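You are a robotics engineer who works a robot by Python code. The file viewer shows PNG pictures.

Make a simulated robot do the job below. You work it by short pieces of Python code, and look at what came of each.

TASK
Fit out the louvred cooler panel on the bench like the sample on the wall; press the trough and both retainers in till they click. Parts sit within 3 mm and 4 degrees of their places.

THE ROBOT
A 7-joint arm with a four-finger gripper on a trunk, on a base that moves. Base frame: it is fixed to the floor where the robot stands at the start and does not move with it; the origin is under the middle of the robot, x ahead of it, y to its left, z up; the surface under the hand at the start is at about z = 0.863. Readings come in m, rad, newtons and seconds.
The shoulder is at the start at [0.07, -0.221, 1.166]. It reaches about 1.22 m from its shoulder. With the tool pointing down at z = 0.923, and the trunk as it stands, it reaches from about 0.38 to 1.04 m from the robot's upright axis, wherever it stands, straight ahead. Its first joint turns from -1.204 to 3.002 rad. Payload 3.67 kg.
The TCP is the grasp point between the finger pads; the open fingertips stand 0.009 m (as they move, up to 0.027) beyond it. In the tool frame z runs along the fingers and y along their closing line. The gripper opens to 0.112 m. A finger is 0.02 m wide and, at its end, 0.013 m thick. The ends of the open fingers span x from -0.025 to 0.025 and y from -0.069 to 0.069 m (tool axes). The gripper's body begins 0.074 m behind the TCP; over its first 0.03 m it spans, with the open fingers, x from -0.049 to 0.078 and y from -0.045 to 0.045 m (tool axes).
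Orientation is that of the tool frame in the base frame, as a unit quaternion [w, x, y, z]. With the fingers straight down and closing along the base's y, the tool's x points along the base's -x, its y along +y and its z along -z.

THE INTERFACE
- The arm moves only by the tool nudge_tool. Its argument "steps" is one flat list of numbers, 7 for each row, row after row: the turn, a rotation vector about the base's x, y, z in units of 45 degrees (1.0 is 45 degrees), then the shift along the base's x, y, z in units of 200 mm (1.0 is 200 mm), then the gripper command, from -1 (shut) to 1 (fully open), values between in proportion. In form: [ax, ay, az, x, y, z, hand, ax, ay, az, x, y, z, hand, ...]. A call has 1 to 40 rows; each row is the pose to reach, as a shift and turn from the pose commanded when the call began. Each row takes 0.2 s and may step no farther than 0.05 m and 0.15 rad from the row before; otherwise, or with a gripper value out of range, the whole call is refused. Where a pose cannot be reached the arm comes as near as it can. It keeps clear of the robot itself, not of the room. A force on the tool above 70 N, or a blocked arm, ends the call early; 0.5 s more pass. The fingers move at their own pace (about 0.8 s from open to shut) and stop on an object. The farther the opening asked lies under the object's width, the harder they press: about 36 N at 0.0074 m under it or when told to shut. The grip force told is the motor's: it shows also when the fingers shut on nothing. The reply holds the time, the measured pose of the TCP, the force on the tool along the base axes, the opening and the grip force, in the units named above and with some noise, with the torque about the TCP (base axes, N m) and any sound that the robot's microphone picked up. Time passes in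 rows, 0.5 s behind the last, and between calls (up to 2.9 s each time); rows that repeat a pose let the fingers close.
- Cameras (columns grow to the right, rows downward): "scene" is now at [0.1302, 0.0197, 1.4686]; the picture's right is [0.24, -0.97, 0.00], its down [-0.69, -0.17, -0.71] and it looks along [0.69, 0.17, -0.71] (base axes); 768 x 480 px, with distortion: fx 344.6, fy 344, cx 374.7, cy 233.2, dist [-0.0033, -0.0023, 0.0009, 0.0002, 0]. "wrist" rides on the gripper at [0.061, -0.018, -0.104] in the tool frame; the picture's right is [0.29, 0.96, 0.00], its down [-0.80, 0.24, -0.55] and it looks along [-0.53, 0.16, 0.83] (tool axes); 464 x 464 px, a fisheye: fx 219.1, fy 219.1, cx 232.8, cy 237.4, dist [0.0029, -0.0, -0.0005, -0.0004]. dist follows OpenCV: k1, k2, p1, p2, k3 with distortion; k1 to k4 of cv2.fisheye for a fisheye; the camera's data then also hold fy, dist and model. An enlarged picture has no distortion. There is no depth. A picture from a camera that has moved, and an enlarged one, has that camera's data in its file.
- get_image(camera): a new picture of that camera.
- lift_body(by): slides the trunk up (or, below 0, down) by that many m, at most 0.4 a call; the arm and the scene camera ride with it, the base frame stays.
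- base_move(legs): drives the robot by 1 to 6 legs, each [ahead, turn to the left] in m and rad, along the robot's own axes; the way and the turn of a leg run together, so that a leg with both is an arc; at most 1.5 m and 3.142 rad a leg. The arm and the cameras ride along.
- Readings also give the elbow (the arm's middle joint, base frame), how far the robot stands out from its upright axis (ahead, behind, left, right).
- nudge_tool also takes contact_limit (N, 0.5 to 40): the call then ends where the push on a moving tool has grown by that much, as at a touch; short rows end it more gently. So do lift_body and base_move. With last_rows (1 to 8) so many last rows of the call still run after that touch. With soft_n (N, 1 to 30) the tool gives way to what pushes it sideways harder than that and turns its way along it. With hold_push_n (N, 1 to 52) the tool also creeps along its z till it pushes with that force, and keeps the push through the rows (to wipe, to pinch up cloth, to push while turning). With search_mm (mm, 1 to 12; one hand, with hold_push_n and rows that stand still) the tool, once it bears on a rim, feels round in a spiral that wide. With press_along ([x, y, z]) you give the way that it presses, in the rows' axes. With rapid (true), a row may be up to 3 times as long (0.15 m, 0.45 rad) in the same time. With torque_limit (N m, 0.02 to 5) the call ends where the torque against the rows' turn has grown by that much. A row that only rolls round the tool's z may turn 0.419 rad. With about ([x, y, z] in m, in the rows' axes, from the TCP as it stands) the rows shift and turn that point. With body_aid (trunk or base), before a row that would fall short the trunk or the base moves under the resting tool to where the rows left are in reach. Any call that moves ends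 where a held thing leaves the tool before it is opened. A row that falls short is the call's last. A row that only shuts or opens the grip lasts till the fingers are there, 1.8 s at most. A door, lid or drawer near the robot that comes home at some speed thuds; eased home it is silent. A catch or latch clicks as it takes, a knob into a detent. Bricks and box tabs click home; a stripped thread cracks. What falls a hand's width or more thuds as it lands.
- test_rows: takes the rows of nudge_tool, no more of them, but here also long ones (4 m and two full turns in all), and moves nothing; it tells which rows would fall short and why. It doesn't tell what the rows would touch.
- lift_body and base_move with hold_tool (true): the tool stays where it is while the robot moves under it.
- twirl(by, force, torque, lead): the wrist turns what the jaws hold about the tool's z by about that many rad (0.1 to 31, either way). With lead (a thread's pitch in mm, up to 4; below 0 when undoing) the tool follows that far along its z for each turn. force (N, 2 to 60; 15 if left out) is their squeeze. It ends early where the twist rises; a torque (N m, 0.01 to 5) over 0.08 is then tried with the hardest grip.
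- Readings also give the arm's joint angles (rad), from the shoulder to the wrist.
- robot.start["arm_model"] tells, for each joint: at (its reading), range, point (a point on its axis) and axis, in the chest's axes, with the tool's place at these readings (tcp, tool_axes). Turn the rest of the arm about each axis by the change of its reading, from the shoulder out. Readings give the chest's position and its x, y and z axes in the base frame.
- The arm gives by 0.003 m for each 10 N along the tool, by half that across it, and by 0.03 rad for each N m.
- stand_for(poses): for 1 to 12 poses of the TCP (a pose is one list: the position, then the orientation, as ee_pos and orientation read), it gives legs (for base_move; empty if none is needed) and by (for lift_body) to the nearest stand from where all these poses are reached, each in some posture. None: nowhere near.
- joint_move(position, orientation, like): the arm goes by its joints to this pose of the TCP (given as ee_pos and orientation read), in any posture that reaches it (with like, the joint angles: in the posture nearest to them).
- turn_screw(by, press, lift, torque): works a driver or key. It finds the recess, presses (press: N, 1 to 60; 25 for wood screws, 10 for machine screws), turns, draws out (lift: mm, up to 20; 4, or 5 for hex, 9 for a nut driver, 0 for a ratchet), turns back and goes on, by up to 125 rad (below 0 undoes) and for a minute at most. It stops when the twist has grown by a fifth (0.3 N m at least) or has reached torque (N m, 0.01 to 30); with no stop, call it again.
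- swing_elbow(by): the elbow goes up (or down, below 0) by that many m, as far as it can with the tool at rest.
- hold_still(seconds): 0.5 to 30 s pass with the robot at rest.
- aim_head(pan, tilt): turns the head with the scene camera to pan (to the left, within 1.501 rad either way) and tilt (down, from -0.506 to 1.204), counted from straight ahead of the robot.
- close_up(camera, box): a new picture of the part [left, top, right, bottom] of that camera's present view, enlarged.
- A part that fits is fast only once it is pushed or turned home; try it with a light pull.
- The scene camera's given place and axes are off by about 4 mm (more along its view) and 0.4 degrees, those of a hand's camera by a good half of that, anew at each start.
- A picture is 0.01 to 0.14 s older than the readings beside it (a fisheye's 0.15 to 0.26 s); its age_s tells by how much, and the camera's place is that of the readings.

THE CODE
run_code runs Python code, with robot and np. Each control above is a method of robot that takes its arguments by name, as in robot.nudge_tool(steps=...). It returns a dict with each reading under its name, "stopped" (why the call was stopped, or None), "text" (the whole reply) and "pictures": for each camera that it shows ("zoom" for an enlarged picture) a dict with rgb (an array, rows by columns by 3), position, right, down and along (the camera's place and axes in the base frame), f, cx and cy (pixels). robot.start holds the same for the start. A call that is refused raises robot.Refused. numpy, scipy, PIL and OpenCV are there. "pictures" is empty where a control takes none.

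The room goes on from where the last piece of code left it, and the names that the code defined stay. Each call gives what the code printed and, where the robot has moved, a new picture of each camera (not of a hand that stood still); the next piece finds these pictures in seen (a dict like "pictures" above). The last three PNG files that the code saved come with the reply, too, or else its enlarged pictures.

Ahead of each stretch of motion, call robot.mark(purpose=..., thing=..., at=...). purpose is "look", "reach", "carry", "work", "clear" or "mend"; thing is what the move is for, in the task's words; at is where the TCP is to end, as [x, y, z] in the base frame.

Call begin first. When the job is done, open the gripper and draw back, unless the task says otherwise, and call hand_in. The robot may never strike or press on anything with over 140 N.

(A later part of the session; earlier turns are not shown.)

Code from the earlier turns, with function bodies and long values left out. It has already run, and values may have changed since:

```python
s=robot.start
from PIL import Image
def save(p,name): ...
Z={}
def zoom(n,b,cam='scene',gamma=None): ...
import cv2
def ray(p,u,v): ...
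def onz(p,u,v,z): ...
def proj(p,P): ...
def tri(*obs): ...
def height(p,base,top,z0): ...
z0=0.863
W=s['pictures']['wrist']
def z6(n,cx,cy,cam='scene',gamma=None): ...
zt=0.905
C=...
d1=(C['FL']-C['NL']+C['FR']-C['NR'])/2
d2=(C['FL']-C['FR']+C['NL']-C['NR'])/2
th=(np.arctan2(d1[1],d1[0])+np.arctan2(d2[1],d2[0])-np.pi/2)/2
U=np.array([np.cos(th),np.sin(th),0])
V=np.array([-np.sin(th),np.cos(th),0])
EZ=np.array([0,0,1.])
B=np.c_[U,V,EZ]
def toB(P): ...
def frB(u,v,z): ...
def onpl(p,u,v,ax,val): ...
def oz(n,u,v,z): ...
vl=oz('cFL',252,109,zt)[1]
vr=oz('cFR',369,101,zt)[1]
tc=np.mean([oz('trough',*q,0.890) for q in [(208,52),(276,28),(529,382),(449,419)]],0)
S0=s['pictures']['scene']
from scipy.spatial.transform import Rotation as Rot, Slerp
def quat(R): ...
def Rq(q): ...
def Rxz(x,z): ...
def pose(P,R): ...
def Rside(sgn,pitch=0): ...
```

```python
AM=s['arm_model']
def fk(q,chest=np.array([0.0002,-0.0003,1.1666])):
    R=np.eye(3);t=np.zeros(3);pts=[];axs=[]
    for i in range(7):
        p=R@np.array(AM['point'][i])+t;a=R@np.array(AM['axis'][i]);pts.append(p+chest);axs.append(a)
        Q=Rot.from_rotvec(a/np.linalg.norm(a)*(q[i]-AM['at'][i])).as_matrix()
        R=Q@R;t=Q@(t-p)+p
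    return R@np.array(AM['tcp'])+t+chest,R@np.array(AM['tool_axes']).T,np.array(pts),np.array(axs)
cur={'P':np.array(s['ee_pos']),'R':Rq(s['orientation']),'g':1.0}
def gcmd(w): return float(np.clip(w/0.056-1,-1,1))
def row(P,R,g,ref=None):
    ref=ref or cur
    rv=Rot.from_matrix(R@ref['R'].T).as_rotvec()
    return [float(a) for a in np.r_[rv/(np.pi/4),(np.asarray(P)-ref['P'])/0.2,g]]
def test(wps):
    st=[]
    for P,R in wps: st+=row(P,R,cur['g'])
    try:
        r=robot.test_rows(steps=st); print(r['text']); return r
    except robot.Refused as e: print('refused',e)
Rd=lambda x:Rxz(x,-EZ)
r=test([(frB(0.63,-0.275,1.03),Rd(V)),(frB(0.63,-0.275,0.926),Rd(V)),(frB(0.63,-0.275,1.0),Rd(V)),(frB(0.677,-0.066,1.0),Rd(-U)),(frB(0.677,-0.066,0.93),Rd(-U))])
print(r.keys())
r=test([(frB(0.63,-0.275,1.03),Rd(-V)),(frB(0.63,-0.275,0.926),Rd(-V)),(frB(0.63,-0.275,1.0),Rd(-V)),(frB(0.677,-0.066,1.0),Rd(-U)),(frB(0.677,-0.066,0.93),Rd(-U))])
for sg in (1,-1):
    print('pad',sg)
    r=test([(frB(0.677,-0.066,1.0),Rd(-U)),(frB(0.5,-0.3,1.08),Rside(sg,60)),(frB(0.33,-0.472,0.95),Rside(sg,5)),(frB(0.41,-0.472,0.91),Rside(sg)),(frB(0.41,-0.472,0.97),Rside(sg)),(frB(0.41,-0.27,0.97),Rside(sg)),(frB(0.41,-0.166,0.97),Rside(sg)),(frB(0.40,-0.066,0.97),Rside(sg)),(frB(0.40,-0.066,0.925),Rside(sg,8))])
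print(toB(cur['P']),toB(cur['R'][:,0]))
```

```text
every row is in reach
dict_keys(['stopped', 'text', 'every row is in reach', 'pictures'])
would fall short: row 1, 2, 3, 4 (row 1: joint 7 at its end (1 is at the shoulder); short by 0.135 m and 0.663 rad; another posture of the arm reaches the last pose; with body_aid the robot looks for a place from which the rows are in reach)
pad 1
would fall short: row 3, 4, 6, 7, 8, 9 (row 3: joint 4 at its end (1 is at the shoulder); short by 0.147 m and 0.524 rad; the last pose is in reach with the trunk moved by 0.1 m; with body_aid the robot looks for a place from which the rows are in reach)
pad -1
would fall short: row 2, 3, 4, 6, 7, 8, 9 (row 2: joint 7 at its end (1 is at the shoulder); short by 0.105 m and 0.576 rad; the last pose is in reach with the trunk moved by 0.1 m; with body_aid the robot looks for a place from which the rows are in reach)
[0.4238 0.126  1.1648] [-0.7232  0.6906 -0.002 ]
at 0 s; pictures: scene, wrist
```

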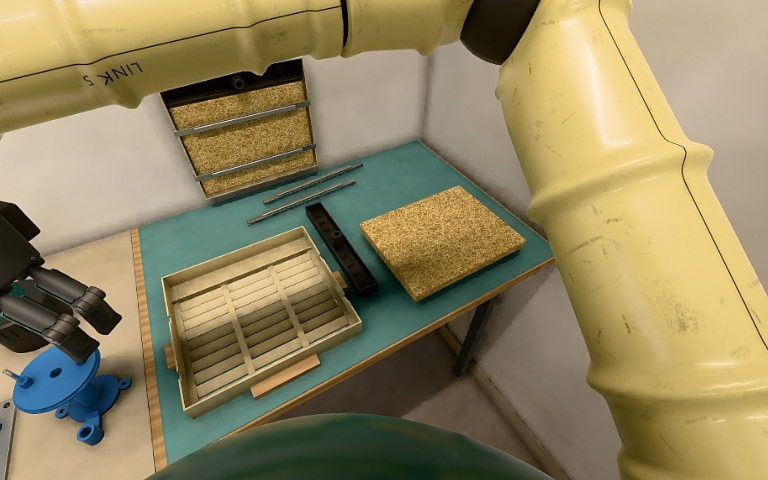

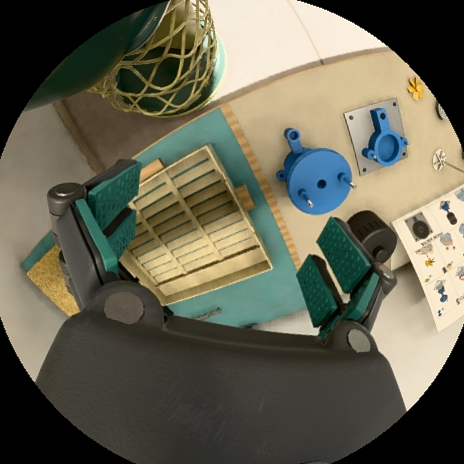

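```python
from scipy.optimize import least_squares
lo=np.array(AM['range'])[:,0];hi=np.array(AM['range'])[:,1]
def ik(P,R,q0,chest,w=0.003):
    def f(q):
        p,r,_,_=fk(q,chest)
        return np.r_[p-P,0.3*Rot.from_matrix(r@R.T).as_rotvec(),w*(q-q0)]
    r=least_squares(f,np.clip(q0,lo+1e-3,hi-1e-3),bounds=(lo,hi),max_nfev=60)
    return r.x,np.linalg.norm(r.fun[:6])
rng=np.random.default_rng(0)
for dz in (0.1,0.2):
  ch=np.array([0,0,1.1666+dz])
  for nm,P,R in [('grasp',frB(0.41,-0.472,0.91),Rside(1)),('mid',frB(0.41,-0.21,0.96),Rside(1)),('place',frB(0.40,-0.066,0.925),Rside(1,8))]:
    print(dz,nm); out=[]
    for i in range(14):
        q,e=ik(P,R,rng.uniform(lo,hi),ch)
        if e<2e-3: out.append(q)
    for q in out[:8]:
        pts=fk(q,ch)[2]; print('   ',q.round(2),'elbow',toB(pts[3]).round(2),'wrist',toB(pts[5]).round(2))
```

```text
0.1 grasp
    [ 1.24  0.94  1.08  2.18 -1.15  0.8   0.67] elbow [-0.16 -0.71  1.14] wrist [ 0.19 -0.47  0.91]
    [ 1.29  0.93  1.02  2.18 -1.15  0.83  0.69] elbow [-0.15 -0.72  1.16] wrist [ 0.19 -0.47  0.91]
    [ 0.14  0.8   2.42  2.18 -0.37  0.18 -0.53] elbow [-0.29 -0.52  0.9 ] wrist [ 0.19 -0.47  0.91]
    [ 1.4   0.88  0.89  2.18 -1.14  0.91  0.74] elbow [-0.12 -0.72  1.18] wrist [ 0.19 -0.47  0.91]
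    [ 1.6   0.74  0.62  2.18  2.04 -1.11 -2.29] elbow [-0.04 -0.73  1.25] wrist [ 0.19 -0.47  0.91]
    [ 1.34  0.91  0.96  2.18  1.99 -0.87 -2.43] elbow [-0.13 -0.72  1.17] wrist [ 0.19 -0.47  0.91]
    [ 1.21  0.96  1.13  2.18 -1.15  0.78  0.66] elbow [-0.16 -0.71  1.14] wrist [ 0.19 -0.47  0.91]
    [ 0.23  0.86  2.3   2.18  2.43 -0.23  3.  ] elbow [-0.29 -0.55  0.92] wrist [ 0.19 -0.47  0.91]
0.1 mid
    [ 1.13  0.51  1.06  2.42  2.3  -1.31 -3.  ] elbow [ 0.04 -0.66  1.05] wrist [ 0.19 -0.21  0.96]
    [ 0.72  0.62  1.45  2.42  2.3  -1.03  3.  ] elbow [-0.08 -0.61  0.93] wrist [ 0.19 -0.21  0.96]
    [-0.14  0.37  2.3   2.42  2.86 -0.51  1.95] elbow [-0.25 -0.29  0.77] wrist [ 0.19 -0.21  0.96]
    [ 1.81 -0.28  0.42  2.42 -0.41  2.01  1.02] elbow [ 0.36 -0.43  1.35] wrist [ 0.19 -0.21  0.96]
    [ 0.78  0.62  1.4   2.42 -0.85  1.06 -0.1 ] elbow [-0.07 -0.62  0.95] wrist [ 0.19 -0.21  0.96]
    [-0.28  0.23  2.43  2.42  0.04  0.49 -1.62] elbow [-0.25 -0.2   0.77] wrist [ 0.19 -0.21  0.96]
    [ 0.55  0.63  1.62  2.42 -0.82  0.92 -0.26] elbow [-0.12 -0.57  0.89] wrist [ 0.19 -0.21  0.96]
    [ 0.72  0.62  1.45  2.42  2.3  -1.03  3.  ] elbow [-0.08 -0.61  0.93] wrist [ 0.19 -0.21  0.96]
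0.1 place
    [-0.07  0.3   1.9   2.37 -0.71  0.8  -0.93] elbow [-0.2  -0.28  0.76] wrist [ 0.18 -0.07  0.96]
    [ 0.55  0.35  1.39  2.37 -0.8   1.25 -0.39] elbow [-0.01 -0.49  0.84] wrist [ 0.18 -0.07  0.96]
    [-0.23  0.24  2.03  2.37 -0.61  0.69 -1.14] elbow [-0.24 -0.2   0.76] wrist [ 0.18 -0.07  0.96]
    [ 0.54  0.35  1.4   2.37 -0.8   1.24 -0.4 ] elbow [-0.02 -0.49  0.83] wrist [ 0.18 -0.07  0.96]
    [-0.44  0.11  2.19  2.37 -0.37  0.57 -1.53] elbow [-0.27 -0.09  0.79] wrist [ 0.18 -0.07  0.96]
    [ 1.46 -0.21  0.72  2.37 -0.38  1.93  0.54] elbow [ 0.35 -0.45  1.18] wrist [ 0.18 -0.07  0.96]
    [ 1.16  0.07  0.91  2.37  2.52 -1.71 -3.  ] elbow [ 0.23 -0.54  1.04] wrist [ 0.18 -0.07  0.96]
0.2 grasp
    [-0.    0.67  2.51  2.    2.62  0.01  2.61] elbow [-0.29 -0.45  0.94] wrist [ 0.19 -0.47  0.91]
    [ 1.64 -0.21 -0.13  2.    2.54 -1.95 -1.65] elbow [ 0.34 -0.49  1.37] wrist [ 0.19 -0.47  0.91]
    [ 1.55  0.48  0.41  2.   -1.1   1.38  1.01] elbow [ 0.08 -0.69  1.32] wrist [ 0.19 -0.47  0.91]
    [-0.    0.66  2.51  2.    2.23  0.01  3.  ] elbow [-0.29 -0.45  0.94] wrist [ 0.19 -0.47  0.91]
    [ 1.35  0.73  0.74  2.   -1.24  1.08  0.87] elbow [-0.05 -0.71  1.25] wrist [ 0.19 -0.47  0.91]
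    [ 1.57  0.44  0.37  2.    2.07 -1.42 -2.11] elbow [ 0.1  -0.69  1.33] wrist [ 0.19 -0.47  0.91]
    [ 1.36  0.72  0.72  2.    1.91 -1.1  -2.26] elbow [-0.04 -0.71  1.26] wrist [ 0.19 -0.47  0.91]
    [ 1.19  0.83  0.96  2.    1.84 -0.93 -2.32] elbow [-0.11 -0.71  1.21] wrist [ 0.19 -0.47  0.91]
0.2 mid
    [-0.37  0.24  2.49  2.25 -2.86 -0.26  1.25] elbow [-0.28 -0.17  0.88] wrist [ 0.19 -0.21  0.96]
    [ 0.8   0.59  1.23  2.25 -1.05  1.08  0.13] elbow [-0.05 -0.62  1.05] wrist [ 0.19 -0.21  0.96]
    [ 1.52 -0.09  0.42  2.25 -0.66  1.89  0.8 ] elbow [ 0.31 -0.52  1.31] wrist [ 0.19 -0.21  0.96]
    [ 1.28  0.29  0.71  2.25 -0.91  1.55  0.46] elbow [ 0.16 -0.63  1.2 ] wrist [ 0.19 -0.21  0.96]
    [ 0.82  0.59  1.21  2.25  2.09 -1.09 -3.  ] elbow [-0.05 -0.62  1.05] wrist [ 0.19 -0.21  0.96]
    [-0.22  0.39  2.31  2.25  2.65 -0.28  2.14] elbow [-0.28 -0.28  0.88] wrist [ 0.19 -0.21  0.96]
    [ 0.05  0.56  2.02  2.25 -0.95  0.49 -0.38] elbow [-0.24 -0.42  0.91] wrist [ 0.19 -0.21  0.96]
    [ 1.34  0.22  0.64  2.25 -0.87  1.63  0.52] elbow [ 0.19 -0.61  1.22] wrist [ 0.19 -0.21  0.96]
0.2 place
    [ 0.53  0.39  1.31  2.2  -0.95  1.15 -0.19] elbow [-0.04 -0.49  0.94] wrist [ 0.18 -0.07  0.96]
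    [ 0.96  0.17  0.9   2.2   2.34 -1.54 -3.  ] elbow [ 0.15 -0.54  1.05] wrist [ 0.18 -0.07  0.96]
    [ 1.43 -0.4   0.49  2.2  -0.31  1.98  0.82] elbow [ 0.38 -0.37  1.27] wrist [ 0.18 -0.07  0.96]
    [ 0.96  0.17  0.9   2.2   2.34 -1.54 -3.  ] elbow [ 0.15 -0.54  1.05] wrist [ 0.18 -0.07  0.96]
    [ 0.11  0.41  1.71  2.2  -0.96  0.81 -0.47] elbow [-0.18 -0.38  0.88] wrist [ 0.18 -0.07  0.96]
    [ 0.96  0.17  0.9   2.2   2.34 -1.54 -3.  ] elbow [ 0.15 -0.54  1.05] wrist [ 0.18 -0.07  0.96]
at 0 s; pictures: none, as the robot has not moved
```

```python
zoom('wallR',[400,240,640,480],gamma=0.7); zoom('corner',[380,40,580,280],gamma=0.8)
print([toB(onz(S0,*q,0)) for q in [(468,372),(547,468),(440,335)]])
```

```text
wallR {'f': 685.0, 'cx': 93.8, 'cy': -13.3}
corner {'f': 685.0, 'cx': 173.8, 'cy': 386.6}
[array([ 0.4488, -0.7322,  0.    ]), array([ 0.0388, -0.7479,  0.    ]), array([ 0.6475, -0.7342,  0.    ])]
at 0 s; pictures: wallR.png, corner.png
```

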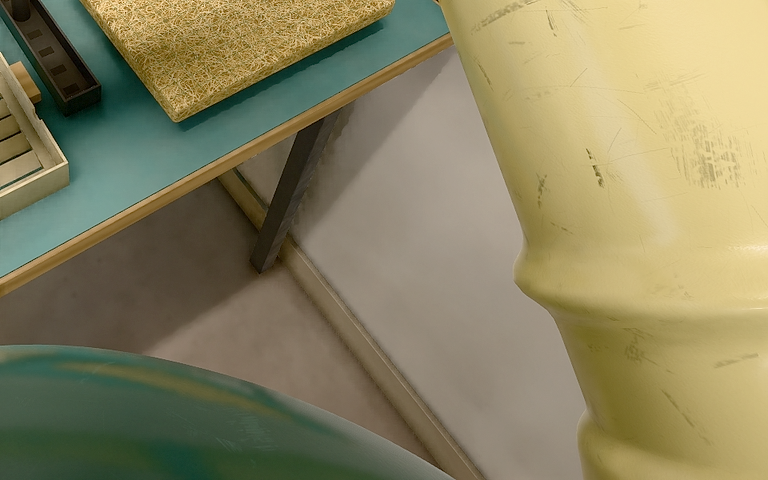

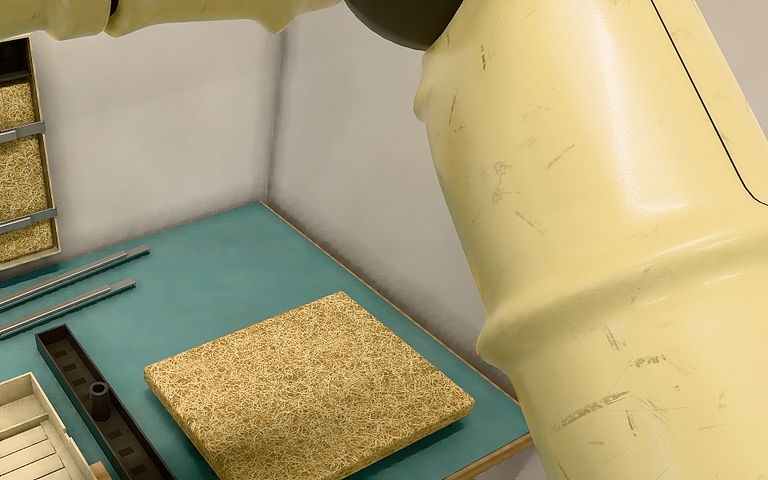

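```python
from scipy.interpolate import PchipInterpolator
LOG=[]
def plan(wps,g=None,step=0.042,rstep=0.125,nmin=3,ease=True):
    Ps=np.array([cur['P']]+[np.asarray(w[0]) for w in wps]); Rs=Rot.from_matrix([cur['R']]+[w[1] for w in wps])
    seg=[max(np.linalg.norm(Ps[i+1]-Ps[i])/step,(Rs[i+1]*Rs[i].inv()).magnitude()/rstep,1e-3) for i in range(len(wps))]
    S=np.r_[0,np.cumsum(seg)]
    fP=PchipInterpolator(S,Ps@B); fR=Slerp(S,Rs)
    g=cur['g'] if g is None else g
    n=max(nmin,int(np.ceil(S[-1]))+(2 if ease else 0))
    while True:
        w=np.ones(n)
        if ease and n>=4: w[0]=w[-1]=0.35; w[1]=w[-2]=0.75
        ts=np.clip(np.cumsum(w)/w.sum()*S[-1],0,S[-1])
        pp=np.vstack([Ps[0],fP(ts)@B.T]); rr=fR(np.r_[0,ts])
        if np.linalg.norm(np.diff(pp,axis=0),axis=1).max()<0.049 and max((rr[i+1]*rr[i].inv()).magnitude() for i in range(n))<0.147: break
        n+=1
    st=[]
    for i in range(n): st+=row(pp[i+1],rr[i+1].as_matrix(),cur['g']+(g-cur['g'])*min(1,(i+1)/max(1,0.8*n)))
    return st,g
def send(st,P,R,g,quiet=False,**kw):
    r=robot.nudge_tool(steps=st,**kw); LOG.append(r)
    cur['g']=g
    if r['stopped'] or any(k in kw for k in ('hold_push_n','soft_n')): cur['P']=np.array(r['ee_pos']);cur['R']=Rq(r['orientation']) if 'soft_n' in kw else R
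    else: cur['P']=np.array(P,float);cur['R']=R
    rep(r,quiet); return r
def rep(r,quiet=False):
    if not quiet: print(r['text'])
    Rm=Rq(r['orientation'])
    print('  >> stopped',r['stopped'],'uvz',toB(r['ee_pos']),'cmd',toB(cur['P']),'F',toB(r['force']).round(1),'T',toB(r['torque']).round(2),'rot err deg',np.degrees(toB(Rot.from_matrix(Rm@cur['R'].T).as_rotvec())).round(2),'w',r['gripper_width'],'elbow',toB(r['elbow']).round(3))
def go(wps,g=None,step=0.042,rstep=0.125,nmin=3,ease=True,quiet=False,**kw):
    st,g=plan(wps,g,step,rstep,nmin,ease)
    return send(st,wps[-1][0],wps[-1][1],g,quiet,**kw)
def grip(g,quiet=False):
    return send([0,0,0,0,0,0,g],cur['P'],cur['R'],g,quiet)
def mark(p,t,P): robot.mark(purpose=p,thing=t,at=[float(a) for a in P])
mark('reach','trough',frB(0.6304,-0.2753,0.927))
r1=go([(frB(0.6,-0.22,1.03),Rd(V)),(frB(0.6304,-0.2753,0.975),Rd(V))],g=gcmd(0.05))
```

```text
time_s: 3.3
ee_pos: [0.6444, 0.2327, 0.9743]
orientation: [-0.001, 0.395, 0.919, 0.002]
force: [0.9, -0.5, -0.3]
torque: [0.0, -0.04, 0.03]
gripper_width: 0.0507
grasp_force: 0.1
joint angles: [1.838, 0.089, 1.332, 1.649, 1.824, 1.34, -0.833]
elbow: [0.5761, -0.2326, 1.2931]
joints allow a turn about the tool's z of: [4.363, -2.094]
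trunk travel left (down, up): [-0.614, 0.226]
robot x, y, heading: [0.0027, 0.0018, 0.004]
stands out: [0.693, 0.28, 0.3, 0.307]
chest position: [0.0002, -0.0006, 1.1666]
chest axes: [[1.0, 0.0, -0.0002], [0.0, 1.0, 0.0002], [0.0002, -0.0002, 1.0]]
head pan, tilt: [0.241, 0.787]
  >> stopped None uvz [ 0.6273 -0.2755  0.9743] cmd [ 0.6304 -0.2753  0.975 ] F [ 0.3 -1.  -0.3] T [-0.03 -0.03  0.03] rot err deg [ 0.2  -0.17 -0.08] w 0.0507 elbow [ 0.257 -0.566  1.293]
at 3 s; pictures: scene, wrist
```

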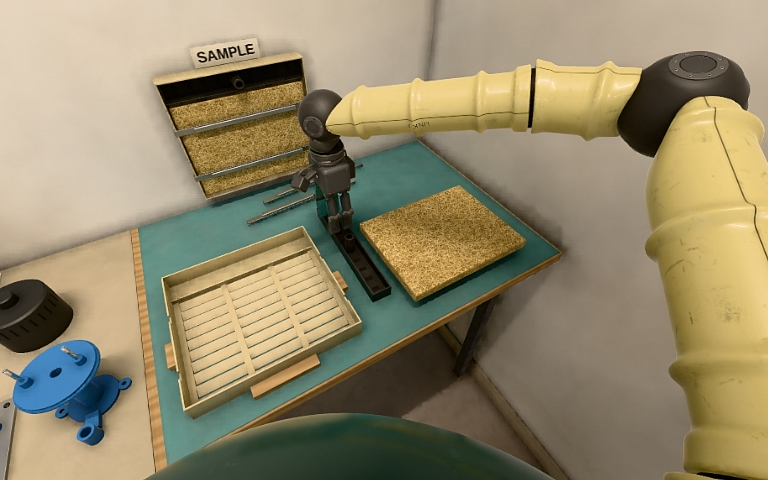

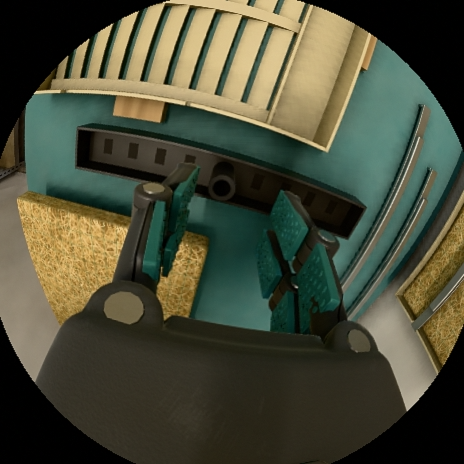

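```python
W1=seen['wrist'];S1=seen['scene']
r=robot.get_image(camera='wrist');print(r['text'],r.keys())
for i in range(4):
    p=robot.get_image(camera='wrist')['pictures']['wrist'];print(toB(p['position']),toB(p['along']),toB(p['right']))
def zw(n,cx,cy,h=60,gamma=None): return zoom(n,[cx-h,cy-h,cx+h,cy+h],'wrist',gamma)
zw('w1a',75,140,70,0.6);zw('w1b',228,170,75,0.6);zw('w1c',360,160,80,0.6)
for n in ('w1a','w1b','w1c'): print(toB(Z[n]['position']),toB(Z[n]['along']))
```

```text
taken dict_keys(['stopped', 'text', 'taken', 'pictures'])
[ 0.6098 -0.2148  1.0778] [ 0.1639 -0.5309 -0.8314] [0.9569 0.2902 0.0034]
[ 0.6098 -0.2148  1.0778] [ 0.1639 -0.5309 -0.8314] [0.9569 0.2902 0.0034]
[ 0.6098 -0.2148  1.0778] [ 0.1639 -0.5309 -0.8314] [0.9569 0.2902 0.0034]
[ 0.6098 -0.2148  1.0778] [ 0.1639 -0.5309 -0.8314] [0.9569 0.2902 0.0034]
w1a {'f': 230.7, 'cx': 494.5, 'cy': 494.5}
w1b {'f': 552.3, 'cx': 248.1, 'cy': 443.3}
w1c {'f': 214.7, 'cx': 3.5, 'cy': 460.1}
[ 0.6098 -0.2148  1.0778] [ 0.1639 -0.5309 -0.8314]
[ 0.6098 -0.2148  1.0778] [ 0.1639 -0.5309 -0.8314]
[ 0.6098 -0.2148  1.0778] [ 0.1639 -0.5309 -0.8314]
at 3 s; pictures: w1a.png, w1b.png, w1c.png
```

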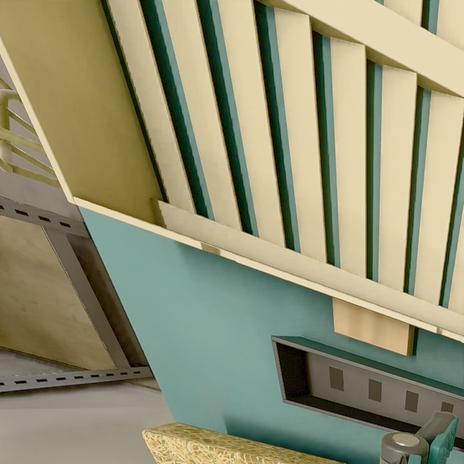

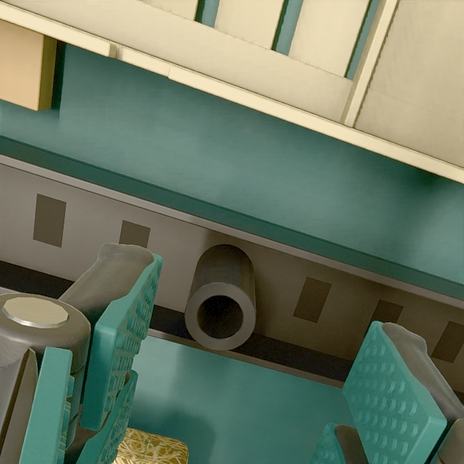

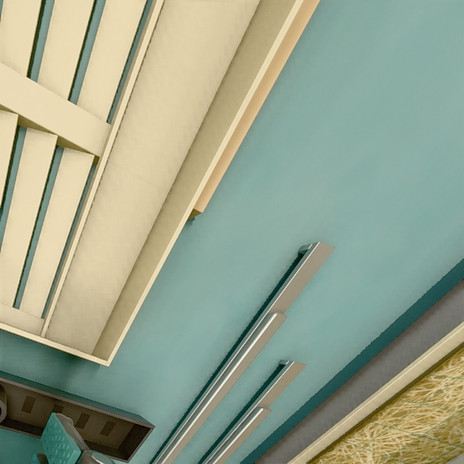

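```python
zoom('sample2',[140,30,330,150],gamma=0.6); z6('hand1',340,222,gamma=0.55); zoom('trough1',[290,205,440,305],gamma=0.5)
```

```text
sample2 {'f': 1361.0, 'cx': 938.4, 'cy': 809.6}
hand1 {'f': 2060.8, 'cx': 591.7, 'cy': 307.2}
trough1 {'f': 1650.4, 'cx': 430.3, 'cy': 135.4}
at 3 s; pictures: sample2.png, hand1.png, trough1.png
```

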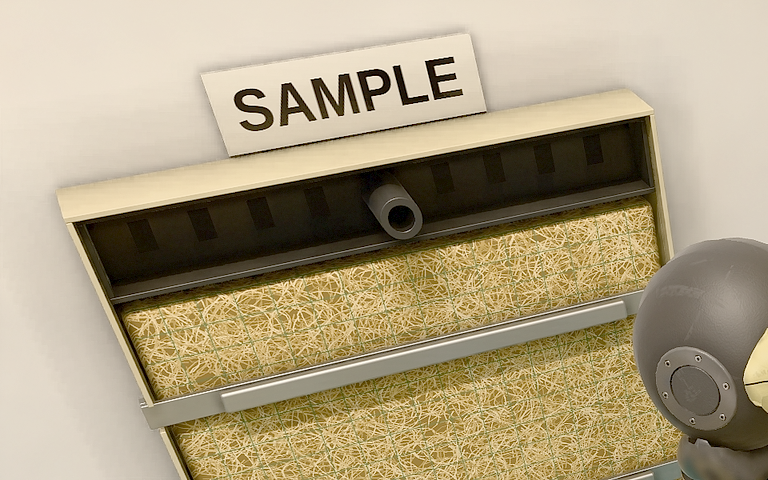

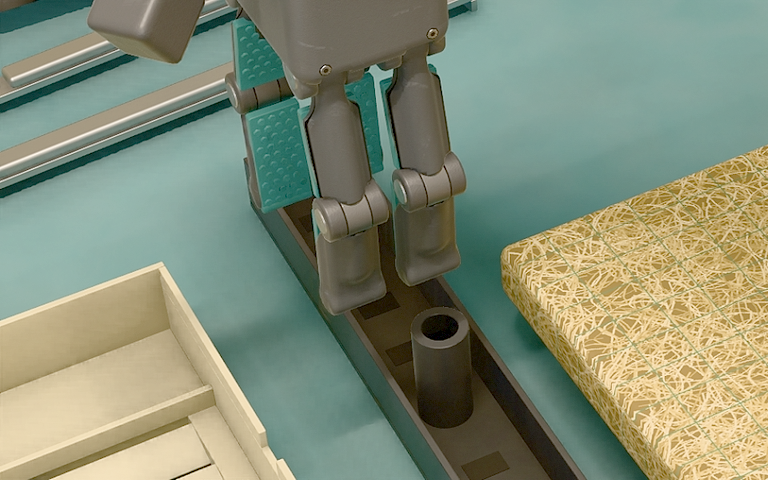

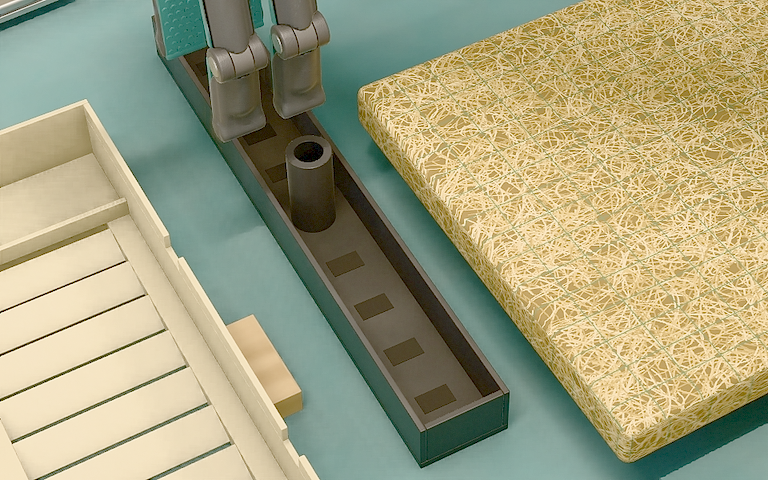

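```python
def T(name,*obs):
    X,e=tri(*[(Z[o[0]] if isinstance(o[0],str) else o[0],o[1],o[2]) for o in obs]); print(name,toB(X),e); return X
T('spigot',('hand1',440,327.5),('w1b',220.5,316.5))
T('FR',('hand1',162,262),('w1c',108.5,365.5))
T('NR',('cNR',545,309),('w1a',69,202))
T('trough near L',('trough1',420,431),('w1a',272,336))
T('trough near R',('trough1',509,391),('w1a',283,402))
T('trough far L',('trough',208,52),('w1c',155,426))
T('pad corner NL',('padN',266,358),('w1a',143,435))
T('retA end far',('ret',37,391),('w1c',335,246))
T('retA end near',('ret',47,407),('w1c',318,241))
T('retB end far',('ret',133,271),('w1c',306,364))
T('slot',('cFR',623,284),('w1b',134,245))
T('slot2',('cFR',658,335),('w1b',49.5,220.5))
print('wrist only', oz('w1b',220.5,316.5,0.9117),oz('w1c',108.5,365.5,zt),oz('w1a',69,202,zt),oz('w1a',272,336,.89),oz('w1a',283,402,.89),oz('w1c',155,426,.89))
print('spigot dia',oz('w1b',185,316.5,0.9117),oz('w1b',256,316.5,0.9117))
tc=toB(r1['ee_pos'])
print('far finger tip corner',onpl(Z['w1b'],374,321,0,tc[0]+0.0253)-tc,onpl(Z['w1b'],342,390,0,tc[0]+0.0253)-tc,onpl(Z['w1b'],327,422,0,tc[0]+0.0253)-tc)
print('near finger tip corner',onpl(Z['w1b'],163,257,0,tc[0]-0.0253)-tc,onpl(Z['w1b'],147,335,0,tc[0]-0.0253)-tc,onpl(Z['w1b'],138,371,0,tc[0]-0.0253)-tc)
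print('scene far finger',onpl(Z['hand1'],263,212,0,tc[0]+0.0253)-tc)
T('far finger corner',('hand1',263,212),('w1b',374,321))
```

```text
spigot [ 0.6215 -0.2936  0.8949] [0.0089, 0.0089]
FR [ 0.69   -0.2191  0.9155] [0.0017, 0.0017]
NR [ 0.4047 -0.2198  0.9114] [0.0012, 0.0012]
trough near L [ 0.461  -0.2648  0.8849] [0.008, 0.008]
trough near R [ 0.4594 -0.3099  0.8838] [0.0068, 0.0068]
trough far L [ 0.7568 -0.2493  0.9103] [0.0021, 0.0021]
pad corner NL [ 0.3961 -0.3337  0.9225] [0.0023, 0.0023]
retA end far [ 0.8159 -0.1105  0.8778] [0.0021, 0.0021]
retA end near [ 0.8028 -0.1118  0.8781] [0.0027, 0.0027]
retB end far [ 0.8802 -0.1699  0.8732] [0.0019, 0.0019]
slot [ 0.5866 -0.2729  0.8773] [0.0012, 0.0012]
slot2 [ 0.5575 -0.273   0.8776] [0.0013, 0.0013]
wrist only [ 0.6204 -0.2776  0.9117] [ 0.6944 -0.221   0.905 ] [ 0.3964 -0.2212  0.905 ] [ 0.4672 -0.2556  0.89  ] [ 0.466  -0.2997  0.89  ] [ 0.7738 -0.2557  0.89  ]
spigot dia [ 0.6097 -0.2809  0.9117] [ 0.631  -0.2744  0.9117]
far finger tip corner [ 0.0253  0.0232 -0.0206] [ 0.0253  0.0036 -0.0212] [ 0.0253 -0.0067 -0.0217]
near finger tip corner [-0.0253  0.0234 -0.0201] [-0.0253  0.0033 -0.0226] [-0.0253 -0.0043 -0.0178]
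scene far finger [ 0.0253  0.0269 -0.0163]
far finger corner [ 0.6502 -0.249   0.9605] [0.0012, 0.0012]
at 3 s; pictures: none, as the robot has not moved
```

```python
a=robot.get_image(camera='scene')['pictures']['scene'];b=robot.get_image(camera='wrist')['pictures']['wrist']
print(a['age_s'],b['age_s'],S1['age_s'],W1['age_s'])
crop=lambda p:cv2.resize(np.asarray(p['rgb'])[180:320,280:420],None,fx=3,fy=3,interpolation=cv2.INTER_CUBIC)
Image.fromarray(np.hstack([crop(S0),crop(S1),crop(a)])).save('cmp.png')
Image.fromarray(np.hstack([W1['rgb'],b['rgb']])).save('cmpw.png')
print(r1['pictures'].keys())
zoom('trough2',[290,205,440,305],gamma=0.5)
```

```text
0.031 0.236 0.031 0.236
dict_keys([])
trough2 {'f': 1650.4, 'cx': 430.3, 'cy': 135.4}
at 3 s; pictures: cmp.png, cmpw.png, trough2.png
```

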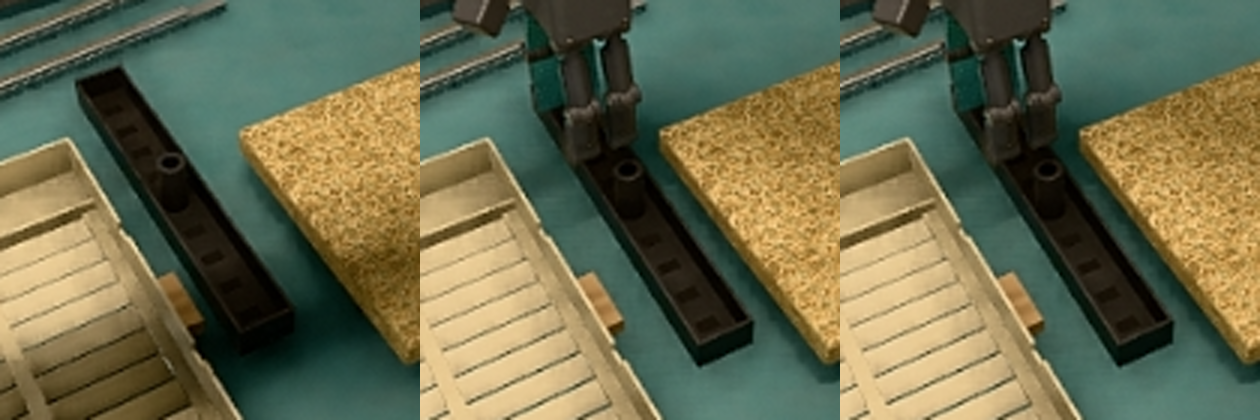

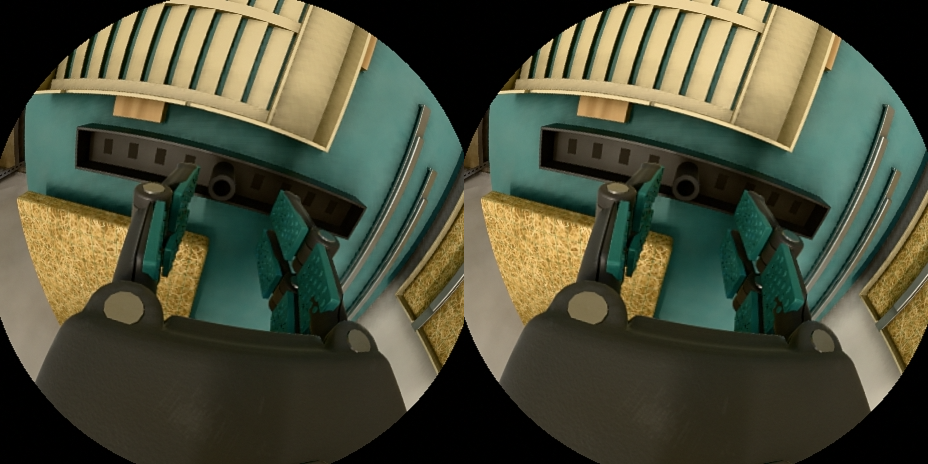

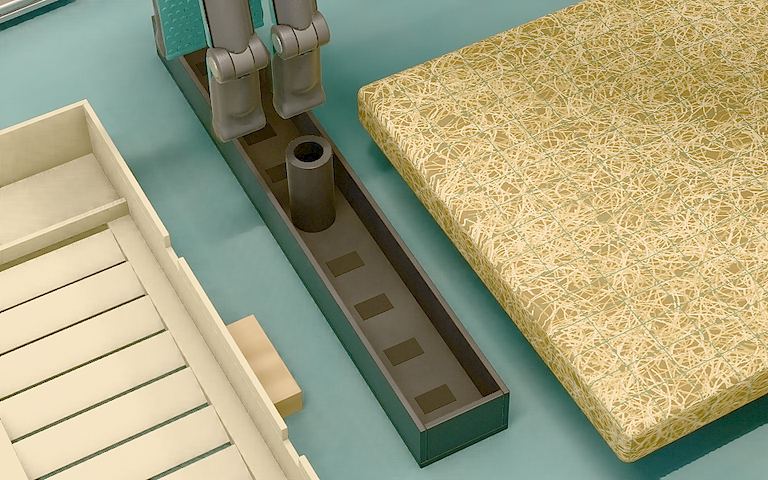

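```python
r2=robot.hold_still(seconds=0.5);rep(r2)
zw('w2a',95,190,60,0.6);zw('w2b',215,200,45,0.6);zw('w2c',340,195,65,0.6)
```

```text
time_s: 3.9
ee_pos: [0.6442, 0.2329, 0.9743]
orientation: [0.0, 0.395, 0.919, 0.002]
force: [-0.2, 0.3, 0.1]
mean force: [0.02, 0.06, 0.13]
torque: [-0.02, 0.01, -0.02]
gripper_width: 0.0507
grasp_force: 0.0
joint angles: [1.838, 0.089, 1.332, 1.651, 1.824, 1.339, -0.831]
elbow: [0.5761, -0.2326, 1.2931]
trunk travel left (down, up): [-0.614, 0.226]
robot x, y, heading: [0.0027, 0.0018, 0.004]
stands out: [0.693, 0.28, 0.3, 0.307]
chest position: [0.0003, -0.0004, 1.1666]
chest axes: [[1.0, 0.0, -0.0002], [0.0, 1.0, 0.0001], [0.0002, -0.0001, 1.0]]
head pan, tilt: [0.241, 0.787]
  >> stopped None uvz [ 0.6273 -0.2752  0.9743] cmd [ 0.6304 -0.2753  0.975 ] F [0.1 0.4 0.1] T [-0.01  0.02 -0.02] rot err deg [ 0.09 -0.21 -0.08] w 0.0507 elbow [ 0.257 -0.566  1.293]
w2a {'f': 431.0, 'cx': 623.8, 'cy': 383.8}
w2b {'f': 1048.7, 'cx': 325.7, 'cy': 426.2}
w2c {'f': 499.4, 'cx': -97.9, 'cy': 374.1}
at 4 s; pictures: scene, wrist, w2a.png, w2b.png, w2c.png
```

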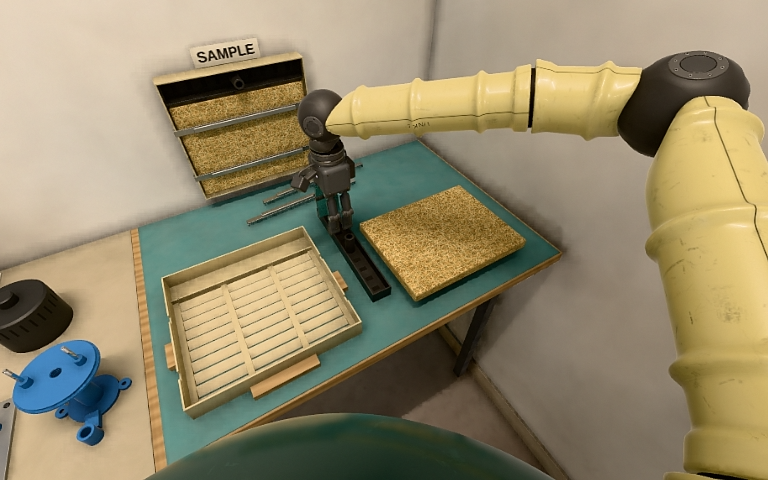

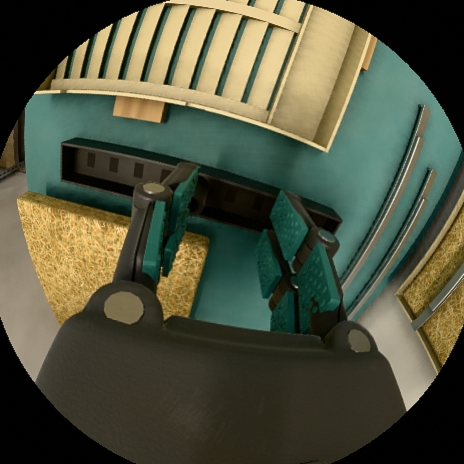

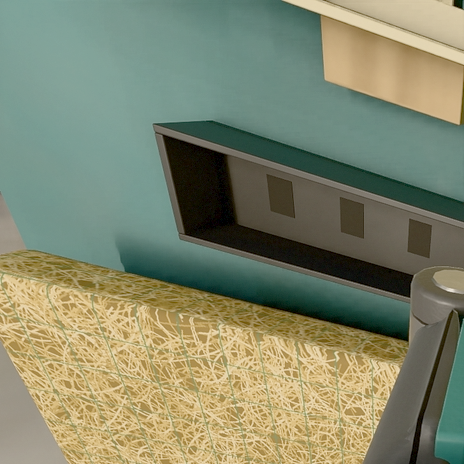

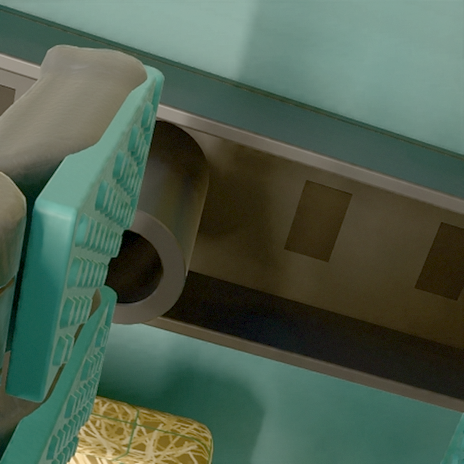

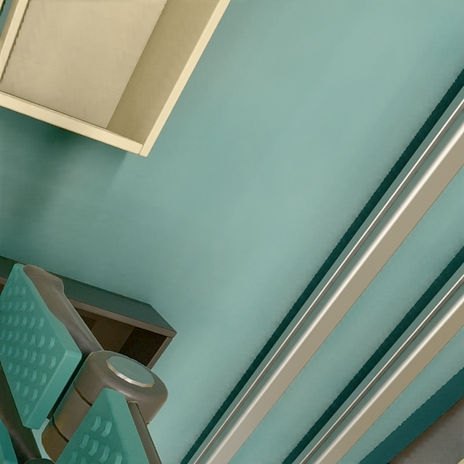

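```python
PR={}  # name: (value, sigma)
def par(n,v,sg=1.0): PR[n]=(v,sg)
for c,(a,b) in {'s':(0.004,0.005),'w':(0.002,0.003)}.items():
    for i in range(3): par(f'{c}t{i}',0,a*(1.6 if i==2 else 1)); par(f'{c}r{i}',0,b)
for n,v in dict(pu=0.548,pv=-0.066,pa=0,pD=0.29,pW=0.306,pz=0.912,zb=0.87,t0u=0.62,t0v=-0.275,t0a=0,t1u=0.60,t1v=-0.29,t1a=0,tL=0.298,tW=0.043,tH=0.027,sH=0.049,fx=0.0235,fz=0.021).items(): par(n,v)
def corr(p,x):
    c='s' if p['position'][2]>1.38 else 'w'
    Rc=np.c_[p['right'],p['down'],p['along']]
    R2=Rc@Rot.from_rotvec([x[f'{c}r{i}'] for i in range(3)]).as_matrix()
    q=dict(p);q['position']=p['position']+Rc@np.array([x[f'{c}t{i}'] for i in range(3)]);q['right'],q['down'],q['along']=R2.T
    return q
def loc(x,pre,a,b,z):
    c,s_=np.cos(x[pre+'a']),np.sin(x[pre+'a']); return frB(x[pre+'u']+c*a-s_*b,x[pre+'v']+s_*a+c*b,z)
pc=lambda i,j,top=1:(lambda x:loc(x,'p',i*x['pD']/2,j*x['pW']/2,x['pz'] if top else x['zb']))
tcn=lambda pre,i,j,top=1:(lambda x:loc(x,pre,i*x['tL']/2,j*x['tW']/2,x['zb']+top*x['tH']))
sp=lambda pre:(lambda x:loc(x,pre,0,0,x['zb']+x['sH']))
def free(n,P):
    for i in range(3): par(f'{n}{i}',P[i])
    return lambda x:frB(x[n+'0'],x[n+'1'],x[n+'2'])
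OB=[]
def ob(fn,*os):
    for o in os: OB.append((fn,Z[o[0]] if isinstance(o[0],str) else o[0],o[1],o[2],o[3] if len(o)>3 else 1.0,o[0] if isinstance(o[0],str) else 'raw'))
ob(pc(1,1),('cFL',241,106),(W,272,268,1.5)); ob(pc(1,-1),('cFR',372,94.5),('hand1',162,262),('w1c',108.5,365.5),('w2c',147,156))
ob(pc(-1,-1),('cNR',545,309),('w1a',69,202)); ob(pc(-1,1),('cNL',316,377),(W,209,144,1.5))
ob(pc(-1,-1,0),('cNR',548,376)); ob(pc(-1,1,0),('cNL',376,429))
ob(tcn('t0',1,1),('trough',208,52),('w1c',155,426)); ob(tcn('t0',1,-1),('trough',276,28)); ob(tcn('t0',-1,-1),('trough',529,382),('w1a',283,402)); ob(tcn('t0',-1,1),('trough',449,419),('w1a',272,336))
ob(tcn('t0',-1,1,0),('trough',450,452)); ob(sp('t0'),('cFR',575.5,144.5),('w1b',220.5,316.5))
ob(tcn('t1',-1,1),('trough1',420,431),('w2a',152.5,123.5)); ob(tcn('t1',-1,-1),('trough1',509,391),('w2a',179,239)); ob(tcn('t1',1,1),('w2c',177,333))
ob(tcn('t1',-1,1,0),('trough1',421,468),('w2a',211,120,2)); ob(tcn('t1',1,1,0),('w2c',150,304)); ob(sp('t1'),('hand1',440,327.5),('trough1',309,151.5))
ob(free('rA',[0.816,-0.11,0.88]),('ret',37,391,1.5),('w1c',335,246)); ob(free('rA_',[0.803,-0.11,0.88]),('ret',47,407,1.5),('w1c',318,241)); ob(free('rB',[0.88,-0.17,0.88]),('ret',133,271,1.5),('w1c',306,364))
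def tool(r,f): 
    P=np.array(r['ee_pos']);R=Rq(r['orientation']); return lambda x:P+R@np.array(f(x))
ob(tool(r1,lambda x:[x['fx'],0.0253,x['fz']]),('w1b',374,321,3),('hand1',263,212,3)); ob(tool(r1,lambda x:[x['fx'],-0.0253,x['fz']]),('w1b',163,257,3))
def solve(show=True):
    global X
    names=list(PR);x0=np.array([PR[n][0] for n in names]);sg=np.array([PR[n][1] for n in names])
    def f(v):
        x=dict(zip(names,v));res=[];cache={}
        for fn,p,u,w,sig,_ in OB:
            if id(p) not in cache: cache[id(p)]=corr(p,x)
            res+=list((proj(cache[id(p)],fn(x))[0]-[u,w])/sig)
        return np.r_[res,(v-x0)/sg]
    r=least_squares(f,x0,x_scale=0.001,loss='soft_l1',f_scale=2);sd=np.sqrt(np.diag(np.linalg.inv(r.jac.T@r.jac)))
    X=dict(zip(names,r.x))
    if show:
        print(', '.join(f'{n}={v:.4f}±{e:.4f}' for n,v,e in zip(names,r.x,sd)))
        print([(o[5],o[2],(r.fun[2*i:2*i+2]*o[4]).round(1).tolist()) for i,o in enumerate(OB) if np.abs(r.fun[2*i:2*i+2]).max()>1.3])
solve()
```

```text
st0=0.0039±0.0022, sr0=-0.0018±0.0019, st1=0.0022±0.0022, sr1=0.0013±0.0023, st2=-0.0102±0.0043, sr2=-0.0000±0.0021, wt0=0.0001±0.0008, wr0=0.0026±0.0028, wt1=-0.0004±0.0017, wr1=0.0005±0.0020, wt2=-0.0001±0.0027, wr2=0.0014±0.0023, pu=0.5465±0.0009, pv=-0.0648±0.0022, pa=-0.0006±0.0026, pD=0.2952±0.0017, pW=0.3110±0.0018, pz=0.9069±0.0028, zb=0.8660±0.0029, t0u=0.6205±0.0006, t0v=-0.2753±0.0020, t0a=-0.0013±0.0030, t1u=0.5992±0.0006, t1v=-0.2964±0.0020, t1a=-0.0221±0.0028, tL=0.3024±0.0018, tW=0.0433±0.0004, tH=0.0275±0.0005, sH=0.0492±0.0006, fx=0.0237±0.0020, fz=0.0217±0.0029, rA0=0.8149±0.0022, rA1=-0.1102±0.0024, rA2=0.8765±0.0032, rA_0=0.8028±0.0022, rA_1=-0.1113±0.0024, rA_2=0.8756±0.0033, rB0=0.8742±0.0040, rB1=-0.1701±0.0023, rB2=0.8759±0.0039
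[('raw', 209, [-3.1, 1.3]), ('w1a', 272, [-1.4, -0.8])]
at 4 s; pictures: none, as the robot has not moved
```

```python
cur['P']=np.mean([r1['ee_pos'],r2['ee_pos']],0)
def Rz(a): return Rot.from_rotvec([0,0,a]).as_matrix()
Rg=Rz(X['t1a'])@Rd(V); Pg=frB(X['t1u'],X['t1v'],0.928)
mark('reach','trough',Pg)
r3=go([(Pg+[0,0,0.022],Rg),(Pg,Rg)],step=0.015)
zw('w3a',95,165,70,0.6);zw('w3b',232,240,75,0.6);zw('w3c',370,160,85,0.6)
```

```text
time_s: 5.7
ee_pos: [0.6393, 0.1988, 0.9259]
orientation: [0.0, 0.402, 0.915, 0.003]
force: [-0.2, 0.3, 0.2]
torque: [0.03, -0.01, -0.02]
gripper_width: 0.0507
grasp_force: 0.2
joint angles: [1.805, 0.145, 1.279, 1.724, 1.765, 1.281, -0.794]
elbow: [0.5777, -0.2622, 1.2742]
joints allow a turn about the tool's z of: [4.363, -2.094]
trunk travel left (down, up): [-0.614, 0.226]
robot x, y, heading: [0.0027, 0.0018, 0.004]
stands out: [0.69, 0.28, 0.3, 0.334]
chest position: [0.0003, -0.0005, 1.1666]
chest axes: [[1.0, -0.0001, -0.0002], [0.0001, 1.0, 0.0002], [0.0002, -0.0002, 1.0]]
head pan, tilt: [0.241, 0.787]
  >> stopped None uvz [ 0.6002 -0.2966  0.9259] cmd [ 0.5992 -0.2964  0.928 ] F [0.1 0.4 0.2] T [ 0.01 -0.03 -0.02] rot err deg [ 0.13 -0.32  0.26] w 0.0507 elbow [ 0.238 -0.588  1.274]
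w3a {'f': 217.5, 'cx': 466.2, 'cy': 466.2}
w3b {'f': 622.6, 'cx': 234.6, 'cy': 223.0}
w3c {'f': 211.0, 'cx': 11.4, 'cy': 452.3}
at 6 s; pictures: scene, wrist, w3a.png, w3b.png, w3c.png
```

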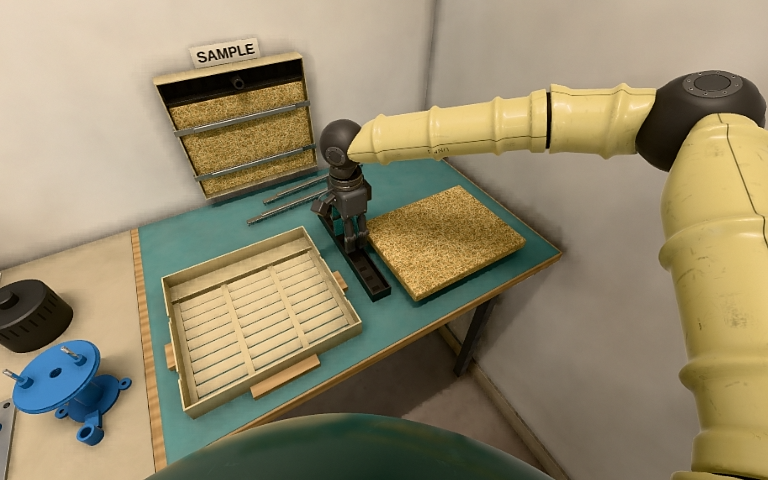

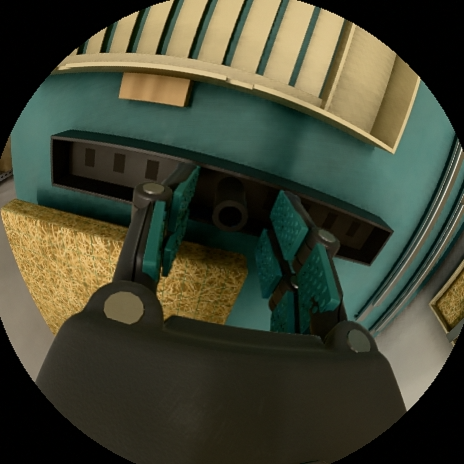

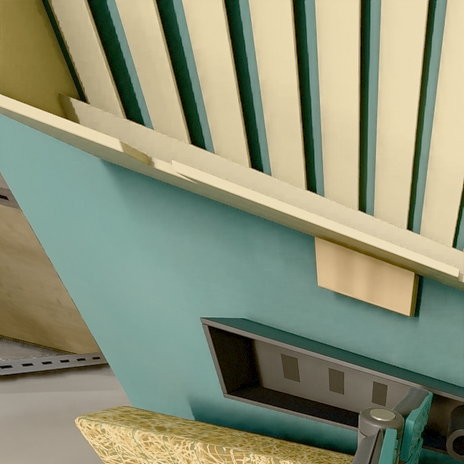

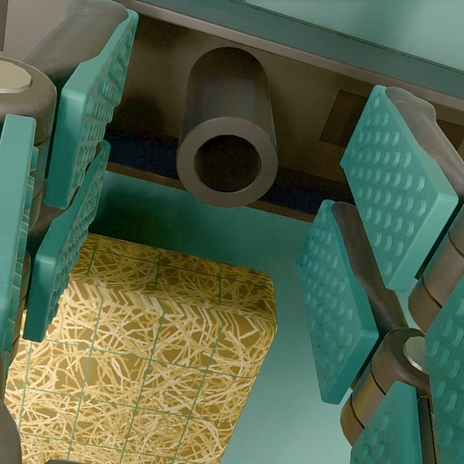

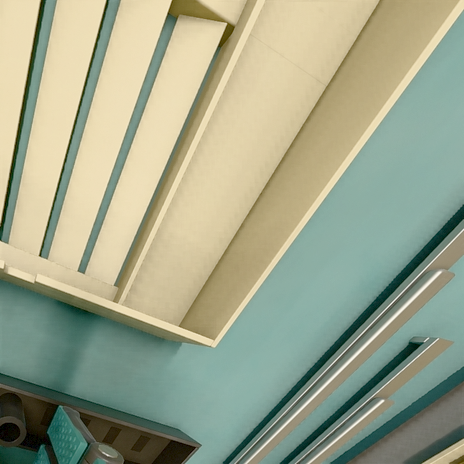

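```python
ob(sp('t1'),('w3b',227.5,162)); ob(tcn('t1',-1,1),('w3a',200.5,317.5)); ob(tcn('t1',-1,-1),('w3a',224,397)); ob(tcn('t1',1,1),('w3c',201,444)); ob(pc(1,-1),('w3c',215,347.5)); ob(tcn('t1',-1,1,0),('w3a',244,318,1.5)); ob(tcn('t1',1,1,0),('w3c',178,429,1.5))
solve()
def cz(n,u,v,ax,val): return onpl(corr(Z[n],X),u,v,ax,val)
tc=toB(r3['ee_pos'])
for q in [(376,85),(339,163),(324,199),(295,262),(460,198),(386,287),(379,335),(323,401)]: print(cz('w3b',*q,0,tc[0]+0.0253)-tc)
for q in [(140,13),(121,103),(111,142),(86,92),(69,208)]: print(cz('w3b',*q,0,tc[0]-0.0253)-tc)
z6('hand3',355,245,gamma=0.55)
```

```text
st0=0.0046±0.0022, sr0=0.0003±0.0019, st1=0.0044±0.0023, sr1=0.0008±0.0026, st2=-0.0126±0.0036, sr2=0.0028±0.0025, wt0=-0.0007±0.0007, wr0=0.0041±0.0028, wt1=0.0003±0.0018, wr1=0.0062±0.0022, wt2=-0.0002±0.0027, wr2=0.0059±0.0028, pu=0.5478±0.0009, pv=-0.0639±0.0021, pa=-0.0025±0.0032, pD=0.2972±0.0014, pW=0.3127±0.0015, pz=0.9052±0.0027, zb=0.8638±0.0028, t0u=0.6220±0.0007, t0v=-0.2760±0.0020, t0a=-0.0045±0.0035, t1u=0.6008±0.0006, t1v=-0.2968±0.0020, t1a=-0.0246±0.0034, tL=0.3051±0.0014, tW=0.0434±0.0004, tH=0.0276±0.0005, sH=0.0489±0.0006, fx=0.0234±0.0021, fz=0.0213±0.0030, rA0=0.8161±0.0022, rA1=-0.1098±0.0025, rA2=0.8775±0.0032, rA_0=0.8041±0.0021, rA_1=-0.1109±0.0024, rA_2=0.8764±0.0031, rB0=0.8745±0.0039, rB1=-0.1700±0.0025, rB2=0.8776±0.0039
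[('raw', 209, [-2.8, 0.8]), ('trough', 450, [1.4, 0.9]), ('w1b', 220.5, [4.4, -0.7]), ('w2a', 152.5, [2.5, -0.5]), ('w2a', 179, [2.4, -1.2]), ('w2c', 177, [0.1, -1.6]), ('w2a', 211, [2.8, -0.2]), ('w3b', 227.5, [-1.8, 5.1]), ('w3a', 200.5, [-6.3, 0.5]), ('w3a', 224, [-4.7, 1.3]), ('w3c', 201, [1.0, 2.0]), ('w3a', 244, [-4.4, 0.8])]
[ 0.0253  0.0247 -0.0153]
[ 0.0253  0.0049 -0.0179]
[ 0.0253 -0.0048 -0.0179]
[ 0.0253 -0.0251 -0.0198]
[0.0253 0.0278 0.0338]
[0.0253 0.0065 0.0273]
[0.0253 0.0008 0.0325]
[ 0.0253 -0.0225  0.0264]
[-0.0253  0.0162 -0.0497]
[-0.0253 -0.0049 -0.0427]
[-0.0253 -0.0111 -0.0328]
[-0.0253  0.0281  0.0305]
[-0.0253  0.0096  0.0292]
hand3 {'f': 2063.0, 'cx': 501.9, 'cy': 169.3}
at 6 s; pictures: hand3.png
```

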